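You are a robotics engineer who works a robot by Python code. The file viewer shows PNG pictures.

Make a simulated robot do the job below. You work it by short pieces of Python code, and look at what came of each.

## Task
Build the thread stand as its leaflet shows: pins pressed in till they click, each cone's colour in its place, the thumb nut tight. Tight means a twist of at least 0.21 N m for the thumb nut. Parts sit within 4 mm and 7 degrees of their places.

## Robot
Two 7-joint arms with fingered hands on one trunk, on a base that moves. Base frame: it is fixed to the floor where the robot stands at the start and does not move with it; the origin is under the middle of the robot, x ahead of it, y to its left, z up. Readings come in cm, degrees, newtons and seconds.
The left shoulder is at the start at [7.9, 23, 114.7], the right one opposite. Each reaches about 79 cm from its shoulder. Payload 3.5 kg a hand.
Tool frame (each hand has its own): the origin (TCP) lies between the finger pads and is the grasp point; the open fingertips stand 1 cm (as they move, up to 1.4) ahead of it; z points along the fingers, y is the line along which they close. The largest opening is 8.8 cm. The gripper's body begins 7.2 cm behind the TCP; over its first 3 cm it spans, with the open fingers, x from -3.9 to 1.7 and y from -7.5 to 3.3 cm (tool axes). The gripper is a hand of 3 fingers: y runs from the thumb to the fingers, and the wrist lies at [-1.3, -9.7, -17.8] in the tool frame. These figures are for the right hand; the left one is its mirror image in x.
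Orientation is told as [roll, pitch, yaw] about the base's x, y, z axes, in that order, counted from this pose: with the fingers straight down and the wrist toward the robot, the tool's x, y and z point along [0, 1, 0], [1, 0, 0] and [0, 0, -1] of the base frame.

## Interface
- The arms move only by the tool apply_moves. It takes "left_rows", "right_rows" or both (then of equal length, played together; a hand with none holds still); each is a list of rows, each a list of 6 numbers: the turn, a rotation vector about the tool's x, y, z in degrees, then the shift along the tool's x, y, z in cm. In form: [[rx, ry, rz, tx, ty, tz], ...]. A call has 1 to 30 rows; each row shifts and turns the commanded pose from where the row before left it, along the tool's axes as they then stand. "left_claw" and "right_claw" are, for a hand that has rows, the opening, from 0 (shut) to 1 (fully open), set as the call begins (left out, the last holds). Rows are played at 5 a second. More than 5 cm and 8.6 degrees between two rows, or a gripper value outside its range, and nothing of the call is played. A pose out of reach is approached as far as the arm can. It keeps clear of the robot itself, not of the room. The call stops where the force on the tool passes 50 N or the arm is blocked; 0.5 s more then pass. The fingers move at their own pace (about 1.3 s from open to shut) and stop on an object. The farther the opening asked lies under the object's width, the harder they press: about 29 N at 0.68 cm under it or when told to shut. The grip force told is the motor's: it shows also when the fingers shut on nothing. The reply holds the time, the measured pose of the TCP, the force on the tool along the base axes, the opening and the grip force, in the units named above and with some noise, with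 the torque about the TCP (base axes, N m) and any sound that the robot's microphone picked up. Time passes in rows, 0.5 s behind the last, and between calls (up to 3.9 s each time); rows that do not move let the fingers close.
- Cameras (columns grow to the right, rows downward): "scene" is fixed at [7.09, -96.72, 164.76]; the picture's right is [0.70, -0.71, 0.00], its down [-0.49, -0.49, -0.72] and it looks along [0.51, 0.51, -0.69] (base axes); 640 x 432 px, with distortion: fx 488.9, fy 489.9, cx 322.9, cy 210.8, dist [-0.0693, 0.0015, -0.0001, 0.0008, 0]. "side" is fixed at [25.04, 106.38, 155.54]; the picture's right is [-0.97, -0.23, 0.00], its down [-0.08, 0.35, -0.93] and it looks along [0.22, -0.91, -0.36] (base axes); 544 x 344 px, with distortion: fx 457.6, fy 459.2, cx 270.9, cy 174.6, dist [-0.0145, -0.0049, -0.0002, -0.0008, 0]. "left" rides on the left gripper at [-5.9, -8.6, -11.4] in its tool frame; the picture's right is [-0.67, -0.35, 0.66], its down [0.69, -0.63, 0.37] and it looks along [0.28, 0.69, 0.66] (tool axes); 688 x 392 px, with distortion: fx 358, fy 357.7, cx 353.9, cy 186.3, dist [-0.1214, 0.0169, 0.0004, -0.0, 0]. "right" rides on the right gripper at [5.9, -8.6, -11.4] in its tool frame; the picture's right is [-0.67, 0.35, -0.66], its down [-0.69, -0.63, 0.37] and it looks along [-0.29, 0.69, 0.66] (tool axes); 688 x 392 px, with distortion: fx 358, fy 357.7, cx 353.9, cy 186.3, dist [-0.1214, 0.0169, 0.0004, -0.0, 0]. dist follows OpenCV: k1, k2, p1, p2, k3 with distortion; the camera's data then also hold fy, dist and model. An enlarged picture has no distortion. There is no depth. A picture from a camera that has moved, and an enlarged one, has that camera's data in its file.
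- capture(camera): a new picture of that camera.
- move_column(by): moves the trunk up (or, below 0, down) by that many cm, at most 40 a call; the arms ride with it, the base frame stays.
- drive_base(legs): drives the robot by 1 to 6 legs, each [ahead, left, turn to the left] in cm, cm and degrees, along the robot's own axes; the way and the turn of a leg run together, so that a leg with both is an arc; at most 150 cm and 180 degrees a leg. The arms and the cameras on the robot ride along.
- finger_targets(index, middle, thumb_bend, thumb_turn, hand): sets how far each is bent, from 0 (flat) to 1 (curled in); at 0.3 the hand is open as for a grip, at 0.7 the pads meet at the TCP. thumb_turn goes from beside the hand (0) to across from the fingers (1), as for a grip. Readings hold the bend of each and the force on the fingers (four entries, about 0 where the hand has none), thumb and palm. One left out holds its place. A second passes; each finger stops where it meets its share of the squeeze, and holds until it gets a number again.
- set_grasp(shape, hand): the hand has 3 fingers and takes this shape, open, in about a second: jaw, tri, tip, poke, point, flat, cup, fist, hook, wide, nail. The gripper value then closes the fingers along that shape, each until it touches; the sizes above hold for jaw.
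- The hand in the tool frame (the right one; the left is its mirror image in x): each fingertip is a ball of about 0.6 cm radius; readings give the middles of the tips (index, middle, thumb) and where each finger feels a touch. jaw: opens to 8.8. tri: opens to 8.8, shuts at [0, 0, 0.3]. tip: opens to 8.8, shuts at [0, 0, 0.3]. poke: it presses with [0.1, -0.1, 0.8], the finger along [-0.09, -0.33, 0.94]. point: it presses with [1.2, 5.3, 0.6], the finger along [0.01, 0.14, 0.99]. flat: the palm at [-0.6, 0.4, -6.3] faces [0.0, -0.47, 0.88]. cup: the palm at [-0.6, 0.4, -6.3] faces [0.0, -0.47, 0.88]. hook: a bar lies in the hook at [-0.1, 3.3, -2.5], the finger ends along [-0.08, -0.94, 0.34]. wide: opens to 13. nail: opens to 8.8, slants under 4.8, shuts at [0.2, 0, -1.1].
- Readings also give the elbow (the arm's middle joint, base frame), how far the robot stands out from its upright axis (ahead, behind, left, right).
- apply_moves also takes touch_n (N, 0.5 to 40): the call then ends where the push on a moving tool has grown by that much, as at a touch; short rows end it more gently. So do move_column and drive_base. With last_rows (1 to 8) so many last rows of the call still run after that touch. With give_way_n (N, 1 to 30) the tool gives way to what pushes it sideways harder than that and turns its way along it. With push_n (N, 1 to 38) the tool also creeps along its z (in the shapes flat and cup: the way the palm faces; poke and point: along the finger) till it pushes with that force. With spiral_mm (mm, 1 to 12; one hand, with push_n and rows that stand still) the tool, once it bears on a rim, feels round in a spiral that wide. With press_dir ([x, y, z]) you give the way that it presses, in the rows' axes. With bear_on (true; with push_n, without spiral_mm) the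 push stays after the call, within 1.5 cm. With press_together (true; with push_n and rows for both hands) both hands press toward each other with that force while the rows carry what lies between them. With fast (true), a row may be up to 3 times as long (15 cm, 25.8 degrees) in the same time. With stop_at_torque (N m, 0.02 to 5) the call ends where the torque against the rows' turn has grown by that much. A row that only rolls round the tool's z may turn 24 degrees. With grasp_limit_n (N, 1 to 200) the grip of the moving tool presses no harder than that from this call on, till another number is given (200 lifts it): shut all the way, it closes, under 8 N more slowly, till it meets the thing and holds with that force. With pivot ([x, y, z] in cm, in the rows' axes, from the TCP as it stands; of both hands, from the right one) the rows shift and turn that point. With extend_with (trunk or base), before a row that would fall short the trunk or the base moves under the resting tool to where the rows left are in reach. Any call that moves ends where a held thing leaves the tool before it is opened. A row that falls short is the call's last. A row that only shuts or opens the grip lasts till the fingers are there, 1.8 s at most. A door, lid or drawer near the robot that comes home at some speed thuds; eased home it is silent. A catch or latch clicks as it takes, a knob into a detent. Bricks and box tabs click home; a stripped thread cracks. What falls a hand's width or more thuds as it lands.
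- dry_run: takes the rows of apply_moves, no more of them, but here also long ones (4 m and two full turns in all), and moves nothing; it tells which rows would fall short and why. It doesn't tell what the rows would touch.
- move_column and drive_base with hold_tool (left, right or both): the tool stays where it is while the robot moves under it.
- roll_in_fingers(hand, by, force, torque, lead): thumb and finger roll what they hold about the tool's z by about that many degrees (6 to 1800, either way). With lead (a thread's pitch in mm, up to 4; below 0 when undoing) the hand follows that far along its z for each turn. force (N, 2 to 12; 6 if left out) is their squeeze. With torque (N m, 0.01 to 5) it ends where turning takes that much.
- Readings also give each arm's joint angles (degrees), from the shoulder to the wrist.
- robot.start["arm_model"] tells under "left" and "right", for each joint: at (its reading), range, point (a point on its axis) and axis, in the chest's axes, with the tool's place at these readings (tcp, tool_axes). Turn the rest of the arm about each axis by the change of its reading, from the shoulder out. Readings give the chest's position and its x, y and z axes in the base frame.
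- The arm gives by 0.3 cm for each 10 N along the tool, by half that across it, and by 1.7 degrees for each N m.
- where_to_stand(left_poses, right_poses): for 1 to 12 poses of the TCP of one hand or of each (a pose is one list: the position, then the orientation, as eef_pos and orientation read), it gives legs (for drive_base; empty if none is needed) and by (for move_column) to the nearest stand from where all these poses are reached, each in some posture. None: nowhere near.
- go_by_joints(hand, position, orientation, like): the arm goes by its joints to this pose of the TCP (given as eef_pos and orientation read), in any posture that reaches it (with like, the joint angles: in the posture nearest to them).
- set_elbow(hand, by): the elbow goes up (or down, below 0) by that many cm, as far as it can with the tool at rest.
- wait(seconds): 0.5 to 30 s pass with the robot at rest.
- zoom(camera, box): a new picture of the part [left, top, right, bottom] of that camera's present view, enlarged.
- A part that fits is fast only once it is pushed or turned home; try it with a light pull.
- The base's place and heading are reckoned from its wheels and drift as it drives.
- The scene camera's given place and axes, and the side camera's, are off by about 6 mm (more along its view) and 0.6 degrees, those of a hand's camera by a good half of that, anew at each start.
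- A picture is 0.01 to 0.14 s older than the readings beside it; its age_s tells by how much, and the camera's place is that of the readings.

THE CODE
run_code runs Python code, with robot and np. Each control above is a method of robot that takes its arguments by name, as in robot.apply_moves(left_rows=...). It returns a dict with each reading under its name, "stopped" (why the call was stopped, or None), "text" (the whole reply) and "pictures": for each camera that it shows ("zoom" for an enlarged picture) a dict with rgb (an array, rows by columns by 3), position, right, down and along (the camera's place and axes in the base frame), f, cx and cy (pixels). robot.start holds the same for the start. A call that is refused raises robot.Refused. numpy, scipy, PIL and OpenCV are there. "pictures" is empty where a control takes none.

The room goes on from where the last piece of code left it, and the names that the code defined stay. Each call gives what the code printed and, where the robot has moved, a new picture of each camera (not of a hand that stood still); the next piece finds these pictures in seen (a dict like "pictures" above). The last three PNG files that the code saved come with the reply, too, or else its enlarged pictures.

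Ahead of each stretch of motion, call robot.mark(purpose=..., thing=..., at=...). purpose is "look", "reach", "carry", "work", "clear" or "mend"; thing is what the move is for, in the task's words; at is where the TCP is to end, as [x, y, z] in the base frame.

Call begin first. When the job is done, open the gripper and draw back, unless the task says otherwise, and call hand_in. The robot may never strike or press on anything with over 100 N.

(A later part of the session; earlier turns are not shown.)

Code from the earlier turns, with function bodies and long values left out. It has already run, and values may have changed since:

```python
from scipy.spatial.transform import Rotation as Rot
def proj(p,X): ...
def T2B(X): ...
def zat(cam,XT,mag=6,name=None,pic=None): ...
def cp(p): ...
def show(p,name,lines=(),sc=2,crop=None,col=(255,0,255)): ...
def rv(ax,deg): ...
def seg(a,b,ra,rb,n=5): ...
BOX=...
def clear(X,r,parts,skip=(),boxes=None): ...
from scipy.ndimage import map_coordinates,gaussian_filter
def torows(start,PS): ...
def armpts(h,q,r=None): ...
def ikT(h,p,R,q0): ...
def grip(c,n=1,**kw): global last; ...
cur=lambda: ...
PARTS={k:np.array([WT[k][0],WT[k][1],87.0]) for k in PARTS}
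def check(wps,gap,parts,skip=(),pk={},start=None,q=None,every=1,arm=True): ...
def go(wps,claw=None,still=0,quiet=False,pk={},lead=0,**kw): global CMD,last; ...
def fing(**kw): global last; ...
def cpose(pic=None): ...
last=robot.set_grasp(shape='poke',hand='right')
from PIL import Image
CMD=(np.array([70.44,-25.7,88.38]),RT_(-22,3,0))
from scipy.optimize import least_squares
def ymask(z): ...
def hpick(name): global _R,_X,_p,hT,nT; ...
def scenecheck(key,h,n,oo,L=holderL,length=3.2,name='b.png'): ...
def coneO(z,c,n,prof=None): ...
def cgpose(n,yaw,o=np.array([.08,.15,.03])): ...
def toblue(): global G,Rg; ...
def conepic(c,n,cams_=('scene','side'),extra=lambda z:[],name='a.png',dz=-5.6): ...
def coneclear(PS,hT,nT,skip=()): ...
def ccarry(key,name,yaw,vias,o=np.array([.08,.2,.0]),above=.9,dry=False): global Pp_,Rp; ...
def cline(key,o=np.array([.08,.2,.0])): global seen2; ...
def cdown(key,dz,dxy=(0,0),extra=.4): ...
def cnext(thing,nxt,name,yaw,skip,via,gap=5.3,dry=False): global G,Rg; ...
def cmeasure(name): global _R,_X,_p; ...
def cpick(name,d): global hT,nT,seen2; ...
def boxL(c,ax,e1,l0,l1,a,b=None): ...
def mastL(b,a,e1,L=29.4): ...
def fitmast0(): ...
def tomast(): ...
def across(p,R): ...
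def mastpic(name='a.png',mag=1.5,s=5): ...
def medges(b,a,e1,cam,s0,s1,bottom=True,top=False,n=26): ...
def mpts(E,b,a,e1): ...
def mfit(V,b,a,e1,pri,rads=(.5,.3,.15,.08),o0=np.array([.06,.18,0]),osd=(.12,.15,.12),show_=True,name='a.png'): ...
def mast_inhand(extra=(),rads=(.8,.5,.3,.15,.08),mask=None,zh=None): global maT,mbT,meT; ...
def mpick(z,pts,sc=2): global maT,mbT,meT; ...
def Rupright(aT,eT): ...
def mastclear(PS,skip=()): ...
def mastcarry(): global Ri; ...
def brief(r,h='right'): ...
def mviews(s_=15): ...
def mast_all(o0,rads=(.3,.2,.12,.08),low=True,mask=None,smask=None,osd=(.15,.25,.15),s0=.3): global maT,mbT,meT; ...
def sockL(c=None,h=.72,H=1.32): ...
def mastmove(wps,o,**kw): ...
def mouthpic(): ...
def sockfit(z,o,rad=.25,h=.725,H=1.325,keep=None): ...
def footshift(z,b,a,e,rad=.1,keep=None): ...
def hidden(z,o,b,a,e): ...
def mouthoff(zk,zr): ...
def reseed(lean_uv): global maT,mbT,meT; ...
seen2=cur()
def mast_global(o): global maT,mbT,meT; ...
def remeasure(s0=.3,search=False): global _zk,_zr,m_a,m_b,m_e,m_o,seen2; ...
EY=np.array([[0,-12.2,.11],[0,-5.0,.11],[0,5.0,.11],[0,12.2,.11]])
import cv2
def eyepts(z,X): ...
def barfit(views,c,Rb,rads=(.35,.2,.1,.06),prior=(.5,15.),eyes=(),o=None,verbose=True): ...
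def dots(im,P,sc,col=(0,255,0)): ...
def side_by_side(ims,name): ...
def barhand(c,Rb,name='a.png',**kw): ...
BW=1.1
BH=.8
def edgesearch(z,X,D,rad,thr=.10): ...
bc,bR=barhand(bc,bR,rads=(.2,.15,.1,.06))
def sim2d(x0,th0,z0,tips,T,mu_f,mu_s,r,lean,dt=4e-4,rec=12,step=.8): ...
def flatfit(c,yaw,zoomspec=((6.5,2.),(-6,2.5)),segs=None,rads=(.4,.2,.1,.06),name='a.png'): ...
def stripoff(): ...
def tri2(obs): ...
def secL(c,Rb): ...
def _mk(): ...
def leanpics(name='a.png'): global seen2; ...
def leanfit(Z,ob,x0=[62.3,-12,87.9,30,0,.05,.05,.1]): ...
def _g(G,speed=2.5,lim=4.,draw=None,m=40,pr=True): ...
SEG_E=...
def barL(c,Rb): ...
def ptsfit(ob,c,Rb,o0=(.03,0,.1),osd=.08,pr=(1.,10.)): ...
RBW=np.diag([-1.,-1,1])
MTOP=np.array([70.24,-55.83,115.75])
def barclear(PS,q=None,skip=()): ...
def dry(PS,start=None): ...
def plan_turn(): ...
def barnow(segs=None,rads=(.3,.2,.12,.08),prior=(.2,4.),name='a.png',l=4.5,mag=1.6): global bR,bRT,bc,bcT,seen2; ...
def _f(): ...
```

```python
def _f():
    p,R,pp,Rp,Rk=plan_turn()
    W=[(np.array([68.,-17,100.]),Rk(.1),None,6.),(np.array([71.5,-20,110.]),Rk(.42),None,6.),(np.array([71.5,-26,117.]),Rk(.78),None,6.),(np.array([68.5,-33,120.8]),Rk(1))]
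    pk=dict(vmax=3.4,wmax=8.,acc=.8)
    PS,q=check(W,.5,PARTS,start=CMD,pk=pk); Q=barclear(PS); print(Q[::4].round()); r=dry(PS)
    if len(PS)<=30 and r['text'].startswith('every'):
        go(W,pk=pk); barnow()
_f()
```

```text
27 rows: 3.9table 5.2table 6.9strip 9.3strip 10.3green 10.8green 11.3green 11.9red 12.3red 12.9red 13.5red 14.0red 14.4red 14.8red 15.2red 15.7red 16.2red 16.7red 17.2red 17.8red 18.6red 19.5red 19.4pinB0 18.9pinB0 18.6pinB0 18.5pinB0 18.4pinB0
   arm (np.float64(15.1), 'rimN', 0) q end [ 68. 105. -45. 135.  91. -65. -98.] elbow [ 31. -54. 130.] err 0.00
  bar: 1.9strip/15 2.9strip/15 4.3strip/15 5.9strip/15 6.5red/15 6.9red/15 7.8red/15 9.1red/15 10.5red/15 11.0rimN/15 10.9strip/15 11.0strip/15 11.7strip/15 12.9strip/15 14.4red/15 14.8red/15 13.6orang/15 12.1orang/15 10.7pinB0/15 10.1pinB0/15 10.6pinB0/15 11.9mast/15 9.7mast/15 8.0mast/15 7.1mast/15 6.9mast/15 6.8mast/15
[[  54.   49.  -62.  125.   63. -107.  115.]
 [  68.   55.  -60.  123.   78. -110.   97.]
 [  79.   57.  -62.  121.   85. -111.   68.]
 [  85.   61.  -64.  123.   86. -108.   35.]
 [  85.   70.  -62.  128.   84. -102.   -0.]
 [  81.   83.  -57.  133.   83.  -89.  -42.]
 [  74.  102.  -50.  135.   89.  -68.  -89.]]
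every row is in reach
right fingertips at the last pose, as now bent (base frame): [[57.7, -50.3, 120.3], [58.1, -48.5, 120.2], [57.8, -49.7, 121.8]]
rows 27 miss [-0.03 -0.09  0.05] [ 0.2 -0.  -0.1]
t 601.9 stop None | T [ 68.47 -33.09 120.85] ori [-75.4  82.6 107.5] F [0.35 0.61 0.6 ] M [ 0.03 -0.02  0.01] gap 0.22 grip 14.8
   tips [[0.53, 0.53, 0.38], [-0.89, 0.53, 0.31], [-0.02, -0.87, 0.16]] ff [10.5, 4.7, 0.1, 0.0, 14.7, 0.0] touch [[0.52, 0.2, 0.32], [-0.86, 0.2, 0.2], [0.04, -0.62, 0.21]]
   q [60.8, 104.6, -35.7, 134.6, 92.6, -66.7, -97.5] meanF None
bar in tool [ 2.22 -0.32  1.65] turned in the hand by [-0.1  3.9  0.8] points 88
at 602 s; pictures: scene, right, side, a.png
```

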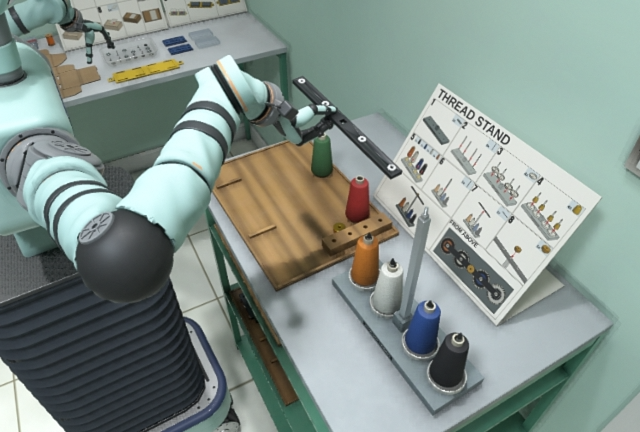

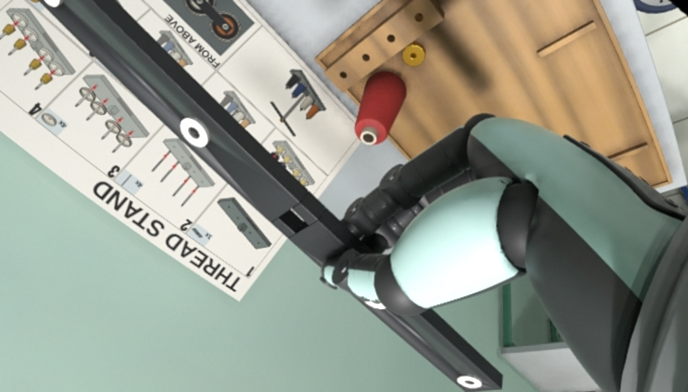

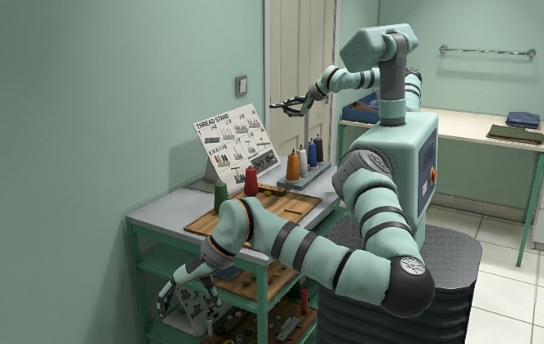

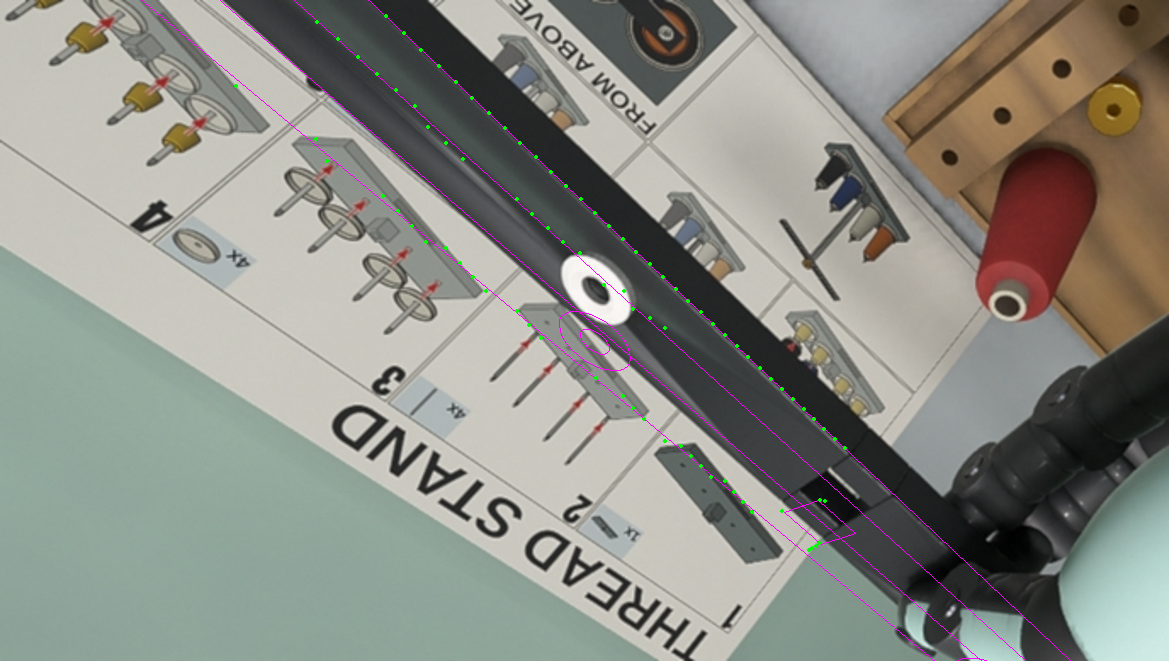

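```python
def eyecentre(z,X,rad=1.6):
    """middle of the dark bore of the eyelet seen nearest to X"""
    g=np.asarray(z['rgb']).astype(float); m=gaussian_filter(g.min(2),.7); q=cp(z); u=proj(q,T2B(X)); sc=q['f']/((T2B(X)-q['position'])@q['along'])
    best_=None
    for thr in (.9,.8,.7):
        B=(m>thr*np.percentile(m,99.8)).astype('uint8'); cs,h=cv2.findContours(B,cv2.RETR_CCOMP,cv2.CHAIN_APPROX_NONE)
        for i,c in enumerate(cs):
            if h[0][i][3]>=0 or h[0][i][2]<0 or len(c)<12: continue
            (x,y),(a,b),t=cv2.fitEllipse(c); d=np.hypot(x-u[0],y-u[1])/sc
            if d<rad and abs(max(a,b)/sc-1.2)<.25 and cv2.contourArea(c)>.85*np.pi*a*b/4 and (best_ is None or d<best_[0]): best_=(d,np.array([x,y]))
        if best_: return best_[1]
    return None
SEG_T=[((BW,.8,0),(BW,10.5,0)),((BW,.8,-BH),(BW,10.5,-BH)),((-BW,.8,0),(-BW,10.5,0)),((BW,-13,0),(BW,-9.5,0)),((-BW,-13,0),(-BW,-9.5,0)),((-.45,.5,0),(.45,.5,0)),((-.45,-.5,0),(.45,-.5,0))]
BO=np.array([.1,0,0.])
def barall(name='a.png',seed=True,hand=(0,2,3),scene=(0,1,2,3),osd=.15):
    global seen2,bc,bR,bcT,bRT,BO
    seen2=cur(); p,R=cpose(seen2['right']); c,Rb=p+R@bcT,R@bRT; ob=[]
    for cam,ks,mag in (('right',hand,4),('scene',scene,12)):
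        for k in ks:
            X=c+Rb@EY[k]+(cam!='right')*BO; z=zat(cam,X,mag,pic=seen2); uv=eyecentre(z,X)
            if uv is not None: ob.append((z,1.,uv,EY[k]*[1,1,.85]))
    print([(o[0]['cam'],o[3][1]) for o in ob])
    c,Rb,BO=ptsfit(ob,c,Rb,o0=BO,osd=osd,pr=(.6,3.))
    z1=zat('right',c+Rb@[0,4,0],1.6,pic=seen2); z2=zat('scene',c+BO,3,pic=seen2); z3=zat('side',c+BO,7,pic=seen2)
    if name:
        side_by_side([show(z1,None,barL(c,Rb),sc=1.1),show(z2,None,barL(c+BO,Rb),sc=1.1)],name); show(z3,'b.png',barL(c+BO,Rb),sc=2)
    d=np.degrees(Rot.from_matrix(R.T@Rb@bRT.T).as_rotvec()); bc,bR=c,Rb; bcT,bRT=R.T@(c-p),R.T@Rb
    print('bar in tool',bcT,'turned in the hand by',d.round(1),'| fixed cams',c+BO,'off level/square about u,v,z',np.degrees(Rot.from_matrix(Rb@RBW.T).as_rotvec()).round(2))
bcT=np.array([2.34,-.84,.35]); bRT=rv([0,1,0],2)@np.array([[0,1,-.09],[0,-.09,-1],[-1,0,0]]); bRT=Rot.from_matrix(bRT).as_matrix()
barall()
```

```text
[('right', np.float64(-12.2)), ('right', np.float64(5.0)), ('scene', np.float64(-12.2)), ('scene', np.float64(-5.0)), ('scene', np.float64(5.0)), ('scene', np.float64(12.2))]
worst 2.0 offset [ 0.1  -0.   -0.01]
bar in tool [ 2.65 -0.6   0.31] turned in the hand by [-0.1 -3.5  5.9] | fixed cams [ 69.05 -35.66 121.05] off level/square about u,v,z [7.87 2.12 4.44]
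at 602 s; pictures: a.png, b.png
```

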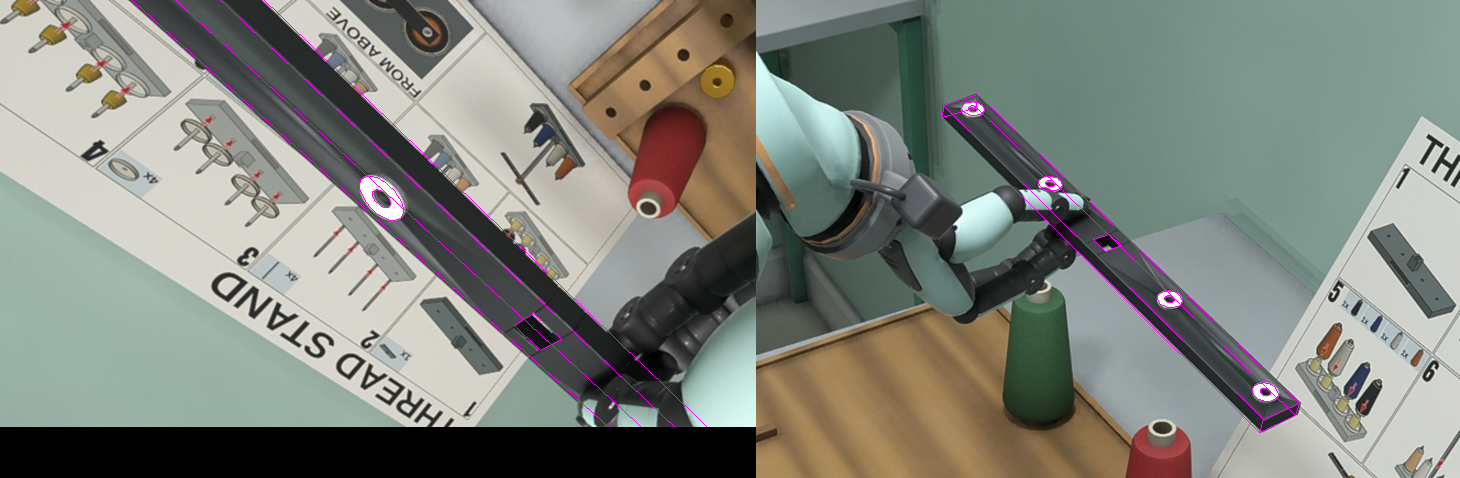

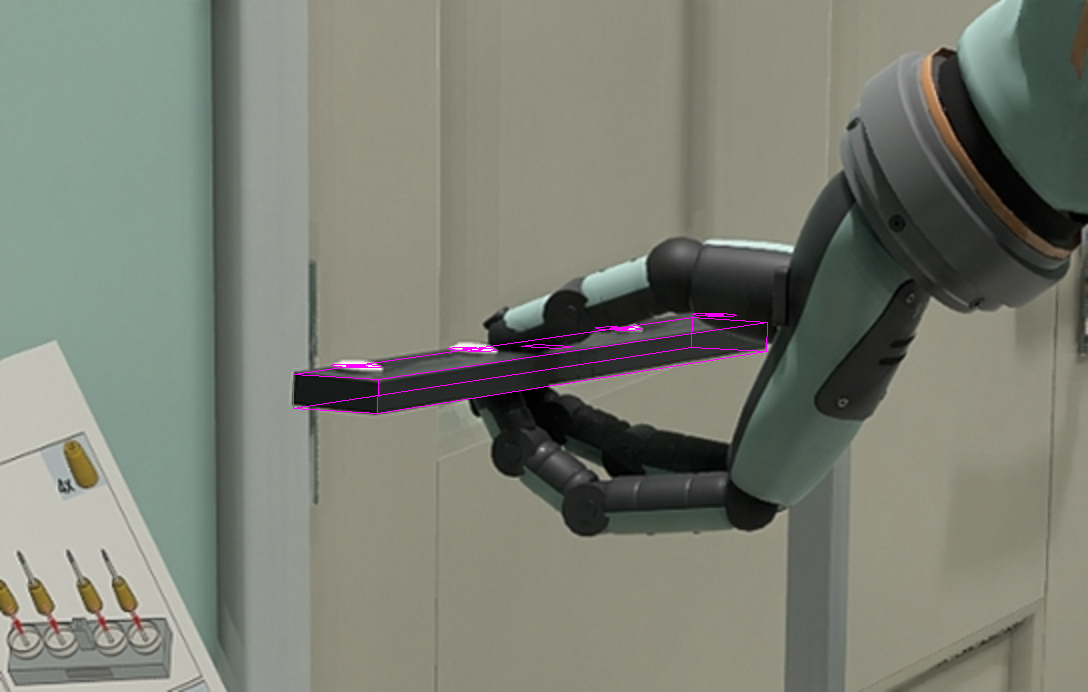

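```python
def segpts(segs,dens=4):
    X=[];D=[]
    for a,b in segs:
        d=np.subtract(b,a); n=max(int(np.linalg.norm(d)*dens),6); X.append(np.linspace(a,b,n)); D.append(np.tile(d/np.linalg.norm(d),(n,1)))
    return np.vstack(X),np.vstack(D)
def baredges(rads=(.12,.08,.05),name='a.png',osd=.1,hole=True):
    global bc,bR,bcT,bRT,BO
    p,R=cpose(seen2['right']); c,Rb=bc,bR; o=BO.copy(); E=13.4
    sq_=[((-.4,.5,0),(.4,.5,0)),((-.4,-.5,0),(.4,-.5,0)),((-.5,-.4,0),(-.5,.4,0))] if hole else []
    V=[(zat('right',c+Rb@[0,3,0],2,pic=seen2),[((BW,-.5,0),(BW,8,0)),((BW,.5,-BH),(BW,8,-BH)),((-BW,-.5,0),(-BW,8,0))]+sq_,.015),
       (zat('right',c+Rb@[0,-10.5,0],4,pic=seen2),[((BW,-13,0),(BW,-9.5,0)),((-BW,-13,0),(-BW,-9.5,0)),((BW,-13,-BH),(BW,-9.5,-BH)),((-1,-E,0),(1,-E,0))],.025),
       (zat('scene',c+o+Rb@[0,7,0],6,pic=seen2),[((BW,1,0),(BW,13,0)),((BW,1,-BH),(BW,13,-BH)),((-BW,1,0),(-BW,13,0)),((-1,E,0),(1,E,0)),((-1,E,-BH),(1,E,-BH))]+sq_,.02),
       (zat('side',c+o+Rb@[0,-9,0],10,pic=seen2),[((-1,-E,-BH),(1,-E,-BH)),((-BW,-E,-.1),(-BW,-E,-.7)),((BW,-13,-BH),(BW,-6,-BH)),((-BW,-13,0),(-BW,-6.5,0))],.04)]
    o0=o.copy(); c0=c.copy(); R0_=Rb.copy()
    for rad in rads:
        ob=[]
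        for z,segs,sg in V:
            X,D=segpts(segs); h=z['cam']=='right'; U,N,sc,ok=edgesearch(z,c+X@Rb.T+(not h)*o,D@Rb.T,rad*(1 if h else 1.5)); ob.append((cp(z),h,X[ok],U[ok],N[ok],sc[ok],sg))
        def un(x): return c+x[:3],Rot.from_rotvec(np.radians(x[3:6])).as_matrix()@Rb,x[6:9]
        def f(x):
            cc,RR,oo=un(x); return np.r_[np.concatenate([((proj(q,T2B(cc+X@RR.T+(not h)*oo))-U)*N).sum(1)/sc/sg/2 for q,h,X,U,N,sc,sg in ob if len(X)]),(oo-o0)/osd,(cc-c0)/.1,np.degrees(Rot.from_matrix(RR@R0_.T).as_rotvec())/3]
        s=least_squares(f,np.r_[np.zeros(6),o],loss='soft_l1',f_scale=.7); c,Rb,o=un(s.x)
    if name:
        I=[dots(show(z,None,barL(c+(z['cam']!='right')*o,Rb),sc=1.1),b[3],1.1) for (z,_,_),b in zip(V,ob)]; im=Image.new('RGB',(1512,910)); im.paste(I[0],(0,0)); im.paste(I[1],(756,0)); im.paste(I[2],(0,430)); im.paste(I[3],(756,430)); im.save(name)
    bc,bR,BO=c,Rb,o; bcT,bRT=R.T@(c-p),R.T@Rb
    print('edges: res',np.median(np.abs(s.fun)).round(2),'in tool',bcT,'offset',o,'| fixed cams',c+o,'off about u,v,z',np.degrees(Rot.from_matrix(Rb@RBW.T).as_rotvec()).round(2))
fing(thumb_turn=float(last['right_bend'][3]))
barall(name=None); baredges()
```

```text
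t 603.4 stop None | T [ 68.46 -33.   120.79] ori [-75.4  82.6 107.2] F [ 0.17 -0.26 -1.1 ] M [0.06 0.03 0.  ] gap 0.14 grip 13.1
   tips [[0.37, 0.68, 0.35], [-0.82, 0.39, 0.2], [0.17, -0.89, 0.27]] ff [8.8, 4.6, 0.0, 0.1, 12.9, 0.1] touch [[0.47, 0.39, 0.41], [-0.84, 0.17, 0.23], [0.01, -0.47, 0.24]]
   q [60.8, 104.5, -35.8, 134.7, 92.3, -66.9, -97.2] meanF [ 0.19 -0.05 -0.52]
   bend [0.67, 0.7, 0.68, 1.0]
[('right', np.float64(5.0)), ('scene', np.float64(-12.2)), ('scene', np.float64(-5.0)), ('scene', np.float64(5.0)), ('scene', np.float64(12.2))]
worst 2.9 offset [ 0.12 -0.05 -0.02]
bar in tool [ 2.66 -0.17  0.25] turned in the hand by [-0.2 -1.4  8.7] | fixed cams [ 68.96 -35.82 120.58] off level/square about u,v,z [16.63  2.31  5.38]
edges: res 0.29 in tool [2.61 0.01 0.55] offset [-0.04  0.04  0.02] | fixed cams [ 69.1  -35.66 120.43] off about u,v,z [17.68 -3.53  5.2 ]
at 603 s; pictures: scene, side, a.png
```

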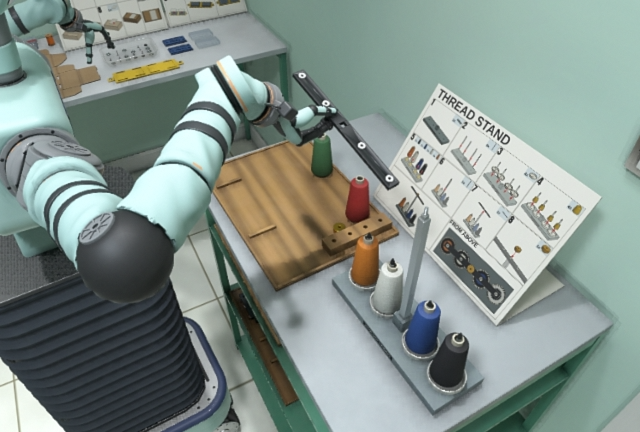

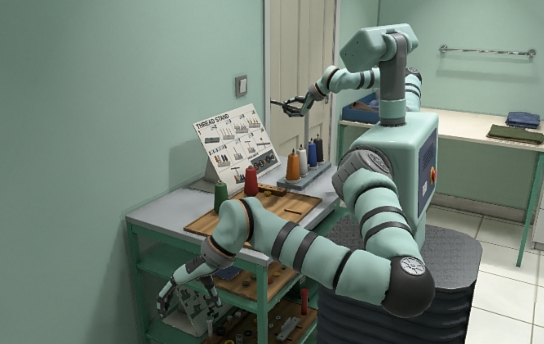

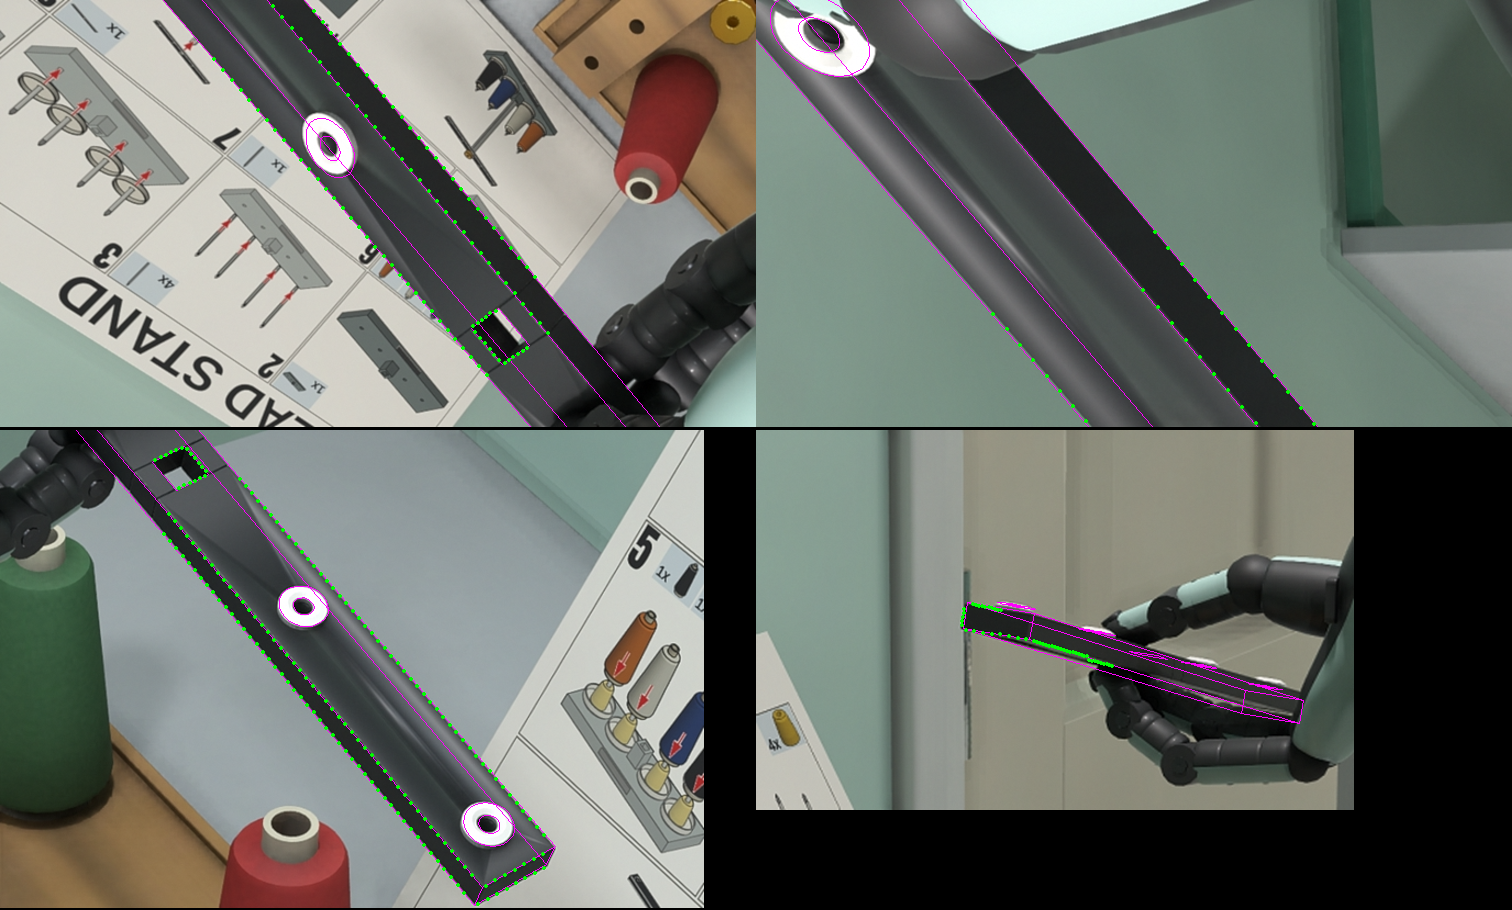

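```python
grip(0,2,grasp_limit_n=16.)
bRT=rv([0,0,1],-8)@bRT; bcT=np.array([2.65,-.5,.35])
barall(name=None); baredges()
```

```text
t 604.3 stop None | T [ 68.46 -32.99 120.79] ori [-75.4  82.7 107.2] F [ 0.29  0.08 -1.6 ] M [0.04 0.02 0.01] gap 0.21 grip 15.7
   tips [[0.68, 0.5, 0.38], [-0.95, 0.73, 0.26], [0.04, -0.95, 0.2]] ff [10.2, 5.3, 0.0, 0.1, 15.0, 0.1] touch [[0.62, 0.26, 0.37], [-0.97, 0.26, 0.3], [0.0, -0.64, 0.35]]
   q [60.8, 104.5, -35.8, 134.7, 92.3, -66.8, -97.2] meanF [ 0.09  0.11 -0.54]
[('right', np.float64(-12.2)), ('right', np.float64(5.0)), ('scene', np.float64(-12.2)), ('scene', np.float64(5.0)), ('scene', np.float64(12.2))]
worst 2.9 offset [ 0.08  0.01 -0.02]
bar in tool [ 2.59 -0.95  0.1 ] turned in the hand by [ 0.3  6.  -8.6] | fixed cams [ 68.81 -35.79 121.36] off level/square about u,v,z [ 0.67 -3.53  0.31]
edges: res 0.35 in tool [ 2.54 -0.86  0.24] offset [ 0.08  0.17 -0.08] | fixed cams [ 68.95 -35.57 121.21] off about u,v,z [ 1.11 -1.58  0.83]
at 604 s; pictures: scene, side, a.png
```

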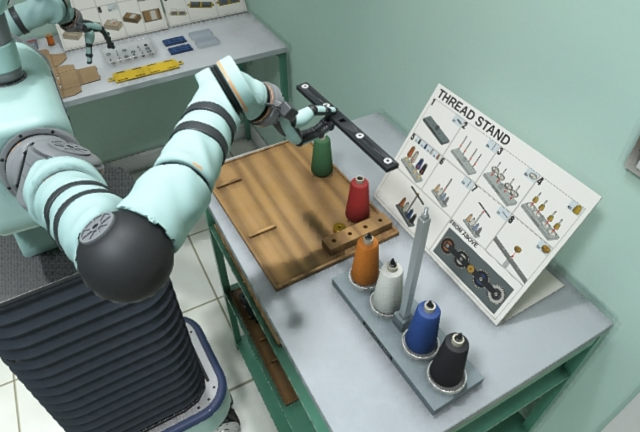

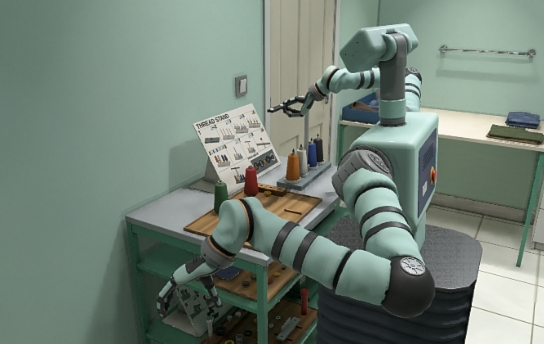

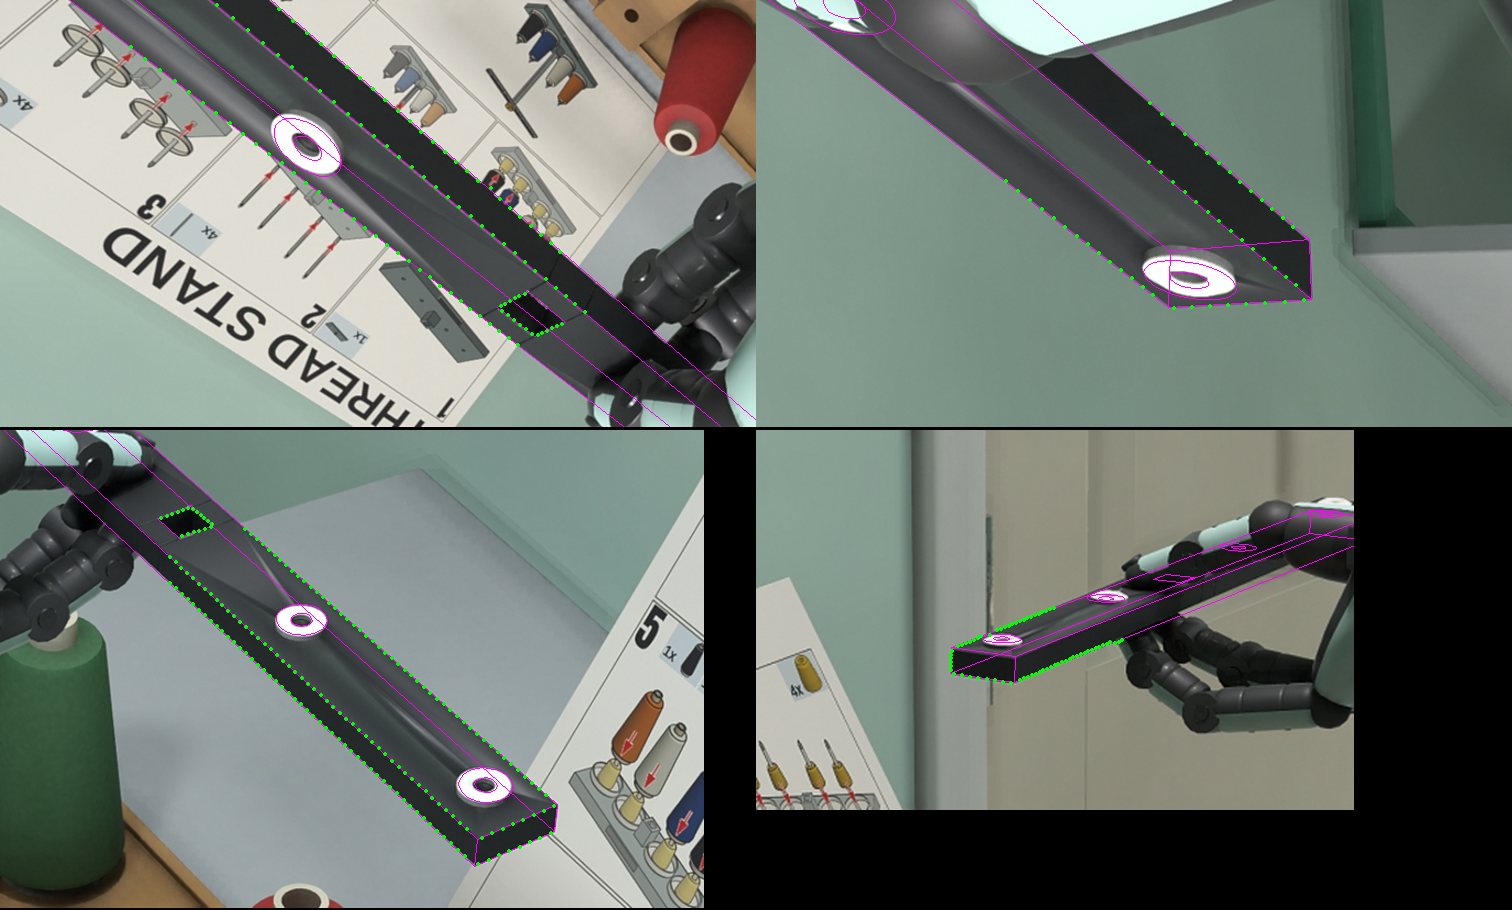

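```python
def barwps(pts,level=1.):
    """pts: (place of the middle of the bar's top face in the fixed cameras' frame, speed, blend)"""
    p,R=cpose(seen2['right']); dR=Rot.from_rotvec(Rot.from_matrix(RBW@bR.T).as_rotvec()*level).as_matrix(); Rn=dR@R
    return [(CMD[0]+(np.array(w[0])-BO-Rn@bcT-p),dR@CMD[1])+tuple(w[1:]) for w in pts]
def _f():
    W=barwps([([67.7,-48,121.],None,4.),([68.3,-54.8,120.6],2.,1.5),([70.2,-55.6,119.8],1.)]); pk=dict(vmax=3.,wmax=4.,acc=.6)
    PS,q=check(W,.5,PARTS,start=CMD,pk=pk); Q=barclear(PS); r=dry(PS)
    if r['text'].startswith('every'):
        go(W,pk=pk); barall(name=None); baredges()
_f()
```

```text
14 rows: 18.2pinB0 17.7pinB0 17.1pinB0 15.8mast 13.3mast 10.8mast 8.8mast 7.1mast 5.3mast 3.7mast 2.6mast 1.9mast 1.3mast 1.0mast
   arm (np.float64(16.4), 'mast', 13) q end [  79.  120.  -76.  108.  121.  -42. -162.] elbow [ 24. -54. 131.] err 0.00
  bar: 6.0mast/15 5.1mast/15 3.8mast/15 2.6mast/15 2.4mast/15 2.4mast/15 2.4mast/15 2.3mast/15 2.2mast/15 2.1mast/15 1.9mast/15 1.6mast/15 1.2mast/15 1.1mast/15
every row is in reach
right fingertips at the last pose, as now bent (base frame): [[53.7, -69.8, 118.8], [54.1, -68.2, 118.8], [53.8, -69.3, 120.3]]
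rows 14 miss [-0.26 -0.02 -0.04] [-0.2  0.  -0.2]
t 608.3 stop None | T [ 69.51 -53.08 119.32] ori [-58.4  83.2 123.4] F [-0.16  0.99  0.3 ] M [-0.01 -0.02  0.03] gap 0.0 grip 13.3
   tips [[0.38, 0.06, 0.14], [-1.01, 0.53, 0.39], [0.0, -0.41, 0.16]] ff [9.9, 3.8, 0.0, 0.0, 10.0, 0.1] touch [[0.41, 0.09, 0.22], [-1.05, 0.3, 0.49], [-0.3, -0.62, 0.33]]
   q [61.3, 122.0, -60.5, 108.7, 124.8, -38.0, -164.2] meanF None
   >> heard: thud
[('scene', np.float64(-5.0))]
worst 1.1 offset [ 0.04  0.15 -0.12]
bar in tool [ 2.85 -0.17 -0.27] turned in the hand by [-0.1 -1.1 -1.5] | fixed cams [ 69.64 -55.98 119.1 ] off level/square about u,v,z [-1.71  0.05  1.37]
edges: res 0.62 in tool [ 2.92 -0.24 -0.37] offset [ 0.04  0.02 -0.07] | fixed cams [ 69.54 -56.2  119.22] off about u,v,z [-1.95  1.31  1.19]
at 608 s; pictures: scene, right, side, a.png
```

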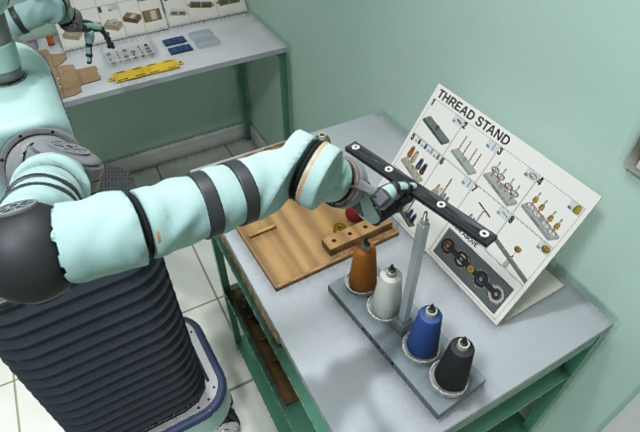

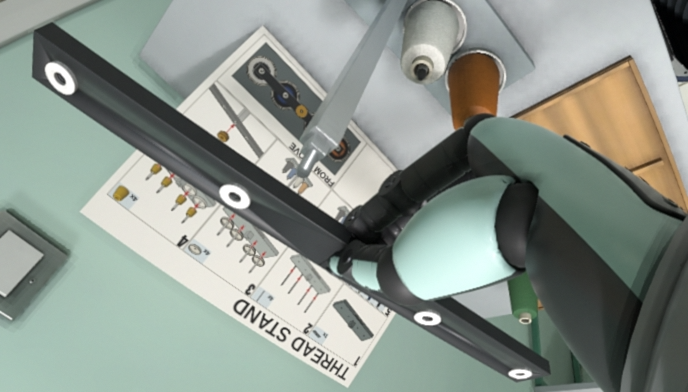

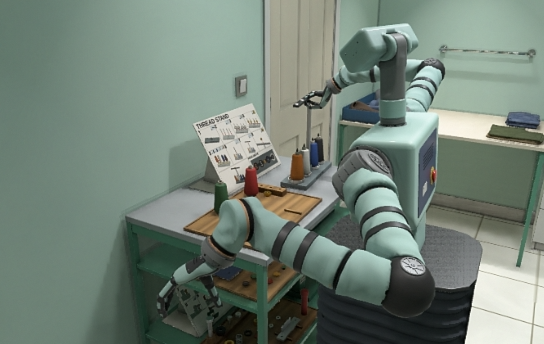

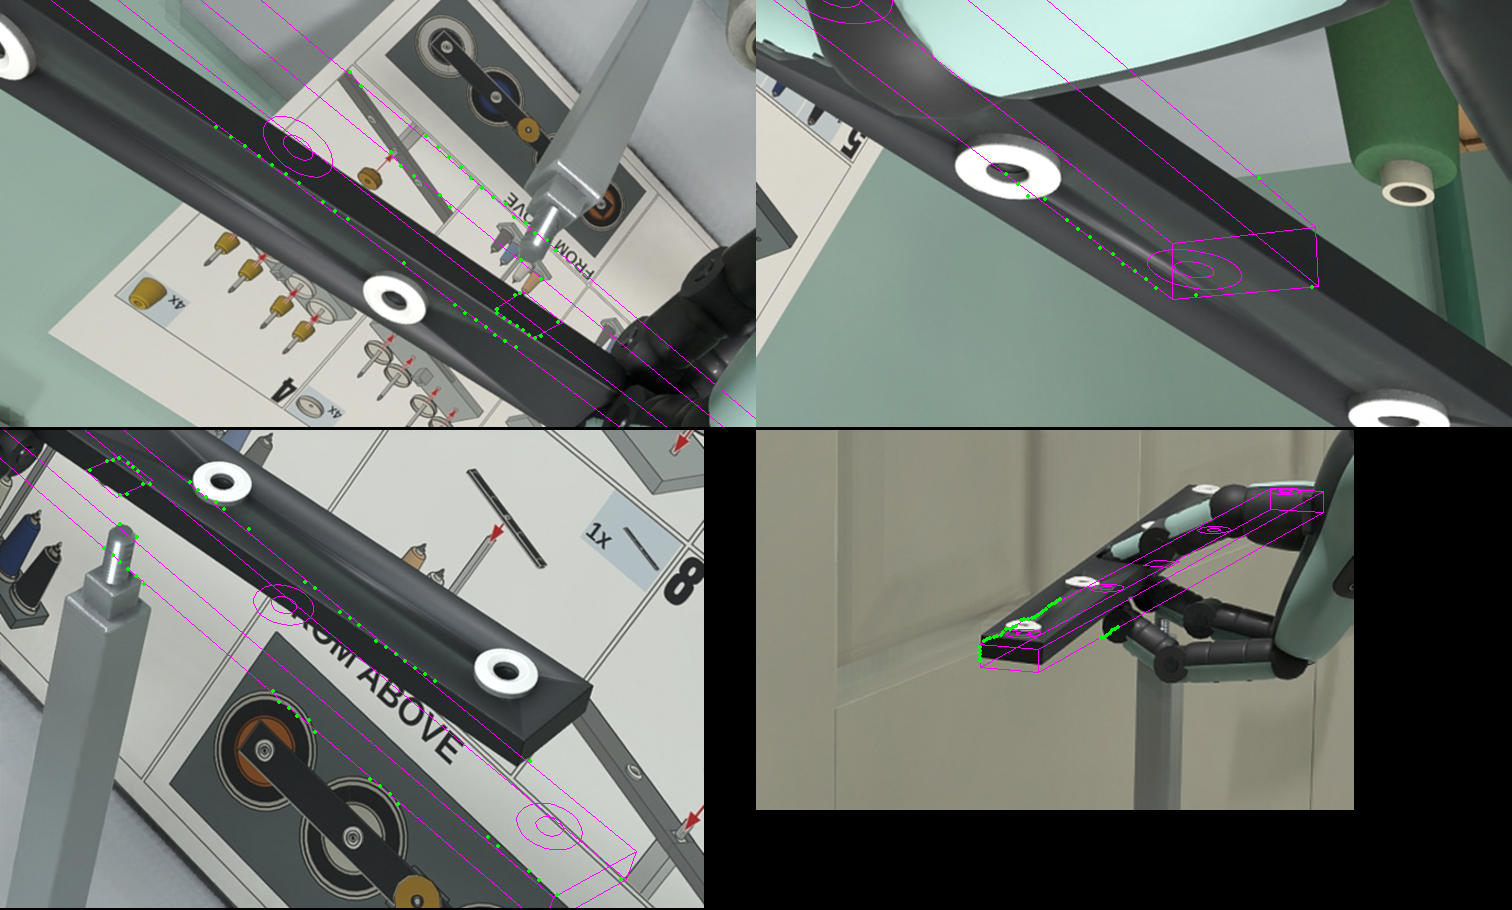

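```python
print(last['text'])
def _f():
    z=zat('scene',np.array([70,-55,93.]),3,pic=seen2); L=boxL(np.array([70.15,-56,86.05]),[0,0,1],[1,0,0],0,2.35,5.45,16)+boxL(np.array([70.24,-55.83,88.4]),[0,0,1],[1,0,0],0,27.35,.65)
    show(z,'a.png',L,sc=2)
    z=zat('side',np.array([70,-52,100.]),3.5,pic=seen2); show(z,'b.png',L,sc=2.3)
    z=zat('right',cpose(seen2['right'])[0],3,pic=seen2); show(z,'c.png',sc=2)
_f()
```

```text
clock: 608.3
left_eef_pos: [55.98, 40.94, 102.08]
left_orientation: [-0.4, -0.4, 24.9]
left_force: [0.2, -0.1, 0.2]
left_moment: [-0.02, 0.01, -0.02]
left_finger_gap: 8.78
left_finger_force: 0.1
left_shape: jaw
left_bend: [0.3, 0.3, 0.3, 0.97]
left_finger forces: [0.1, 0.0, 0.1, 0.0, 0.0, 0.1]
left_fingertips: [[-0.5, 4.94, 0.24], [0.88, 4.99, 0.29], [-0.01, -4.86, 0.12]]
left_joint angles: [-49.3, 59.3, 59.3, 129.4, 86.0, -87.6, 67.4]
left_elbow: [18.8, 42.82, 113.7]
right_eef_pos: [53.47, -69.21, 119.32]
right_orientation: [-58.4, 83.2, 108.5]
right_force: [0.1, 1.0, 0.3]
right_moment: [-0.02, -0.02, 0.03]
right_finger_gap: 0.0
right_finger_force: 13.3
right_shape: jaw
right_bend: [0.72, 0.7, 0.71, 1.0]
right_finger forces: [9.9, 3.8, 0.0, 0.0, 10.0, 0.1]
right_fingertips: [[0.38, 0.06, 0.14], [-1.01, 0.53, 0.39], [0.0, -0.41, 0.16]]
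right_touch: [[0.41, 0.09, 0.22], [-1.05, 0.3, 0.49], [-0.3, -0.62, 0.33]]
right_joint angles: [61.3, 122.0, -60.5, 108.7, 124.8, -38.0, -164.2]
right_elbow: [9.06, -58.11, 132.78]
right joints allow a turn about the tool's z of: [40.0, -230.0]
trunk travel left (down, up): [-27.1, 18.3]
robot x, y, heading: [19.2, -7.66, -14.3]
stands out: [49.8, 26.0, 61.9, 60.0]
chest position: [19.09, -7.8, 119.58]
chest axes: [[0.9646, -0.2477, -0.0907], [0.2487, 0.9686, -0.0001], [0.0879, -0.0224, 0.9959]]
heard: thud
at 608 s; pictures: a.png, b.png, c.png
```

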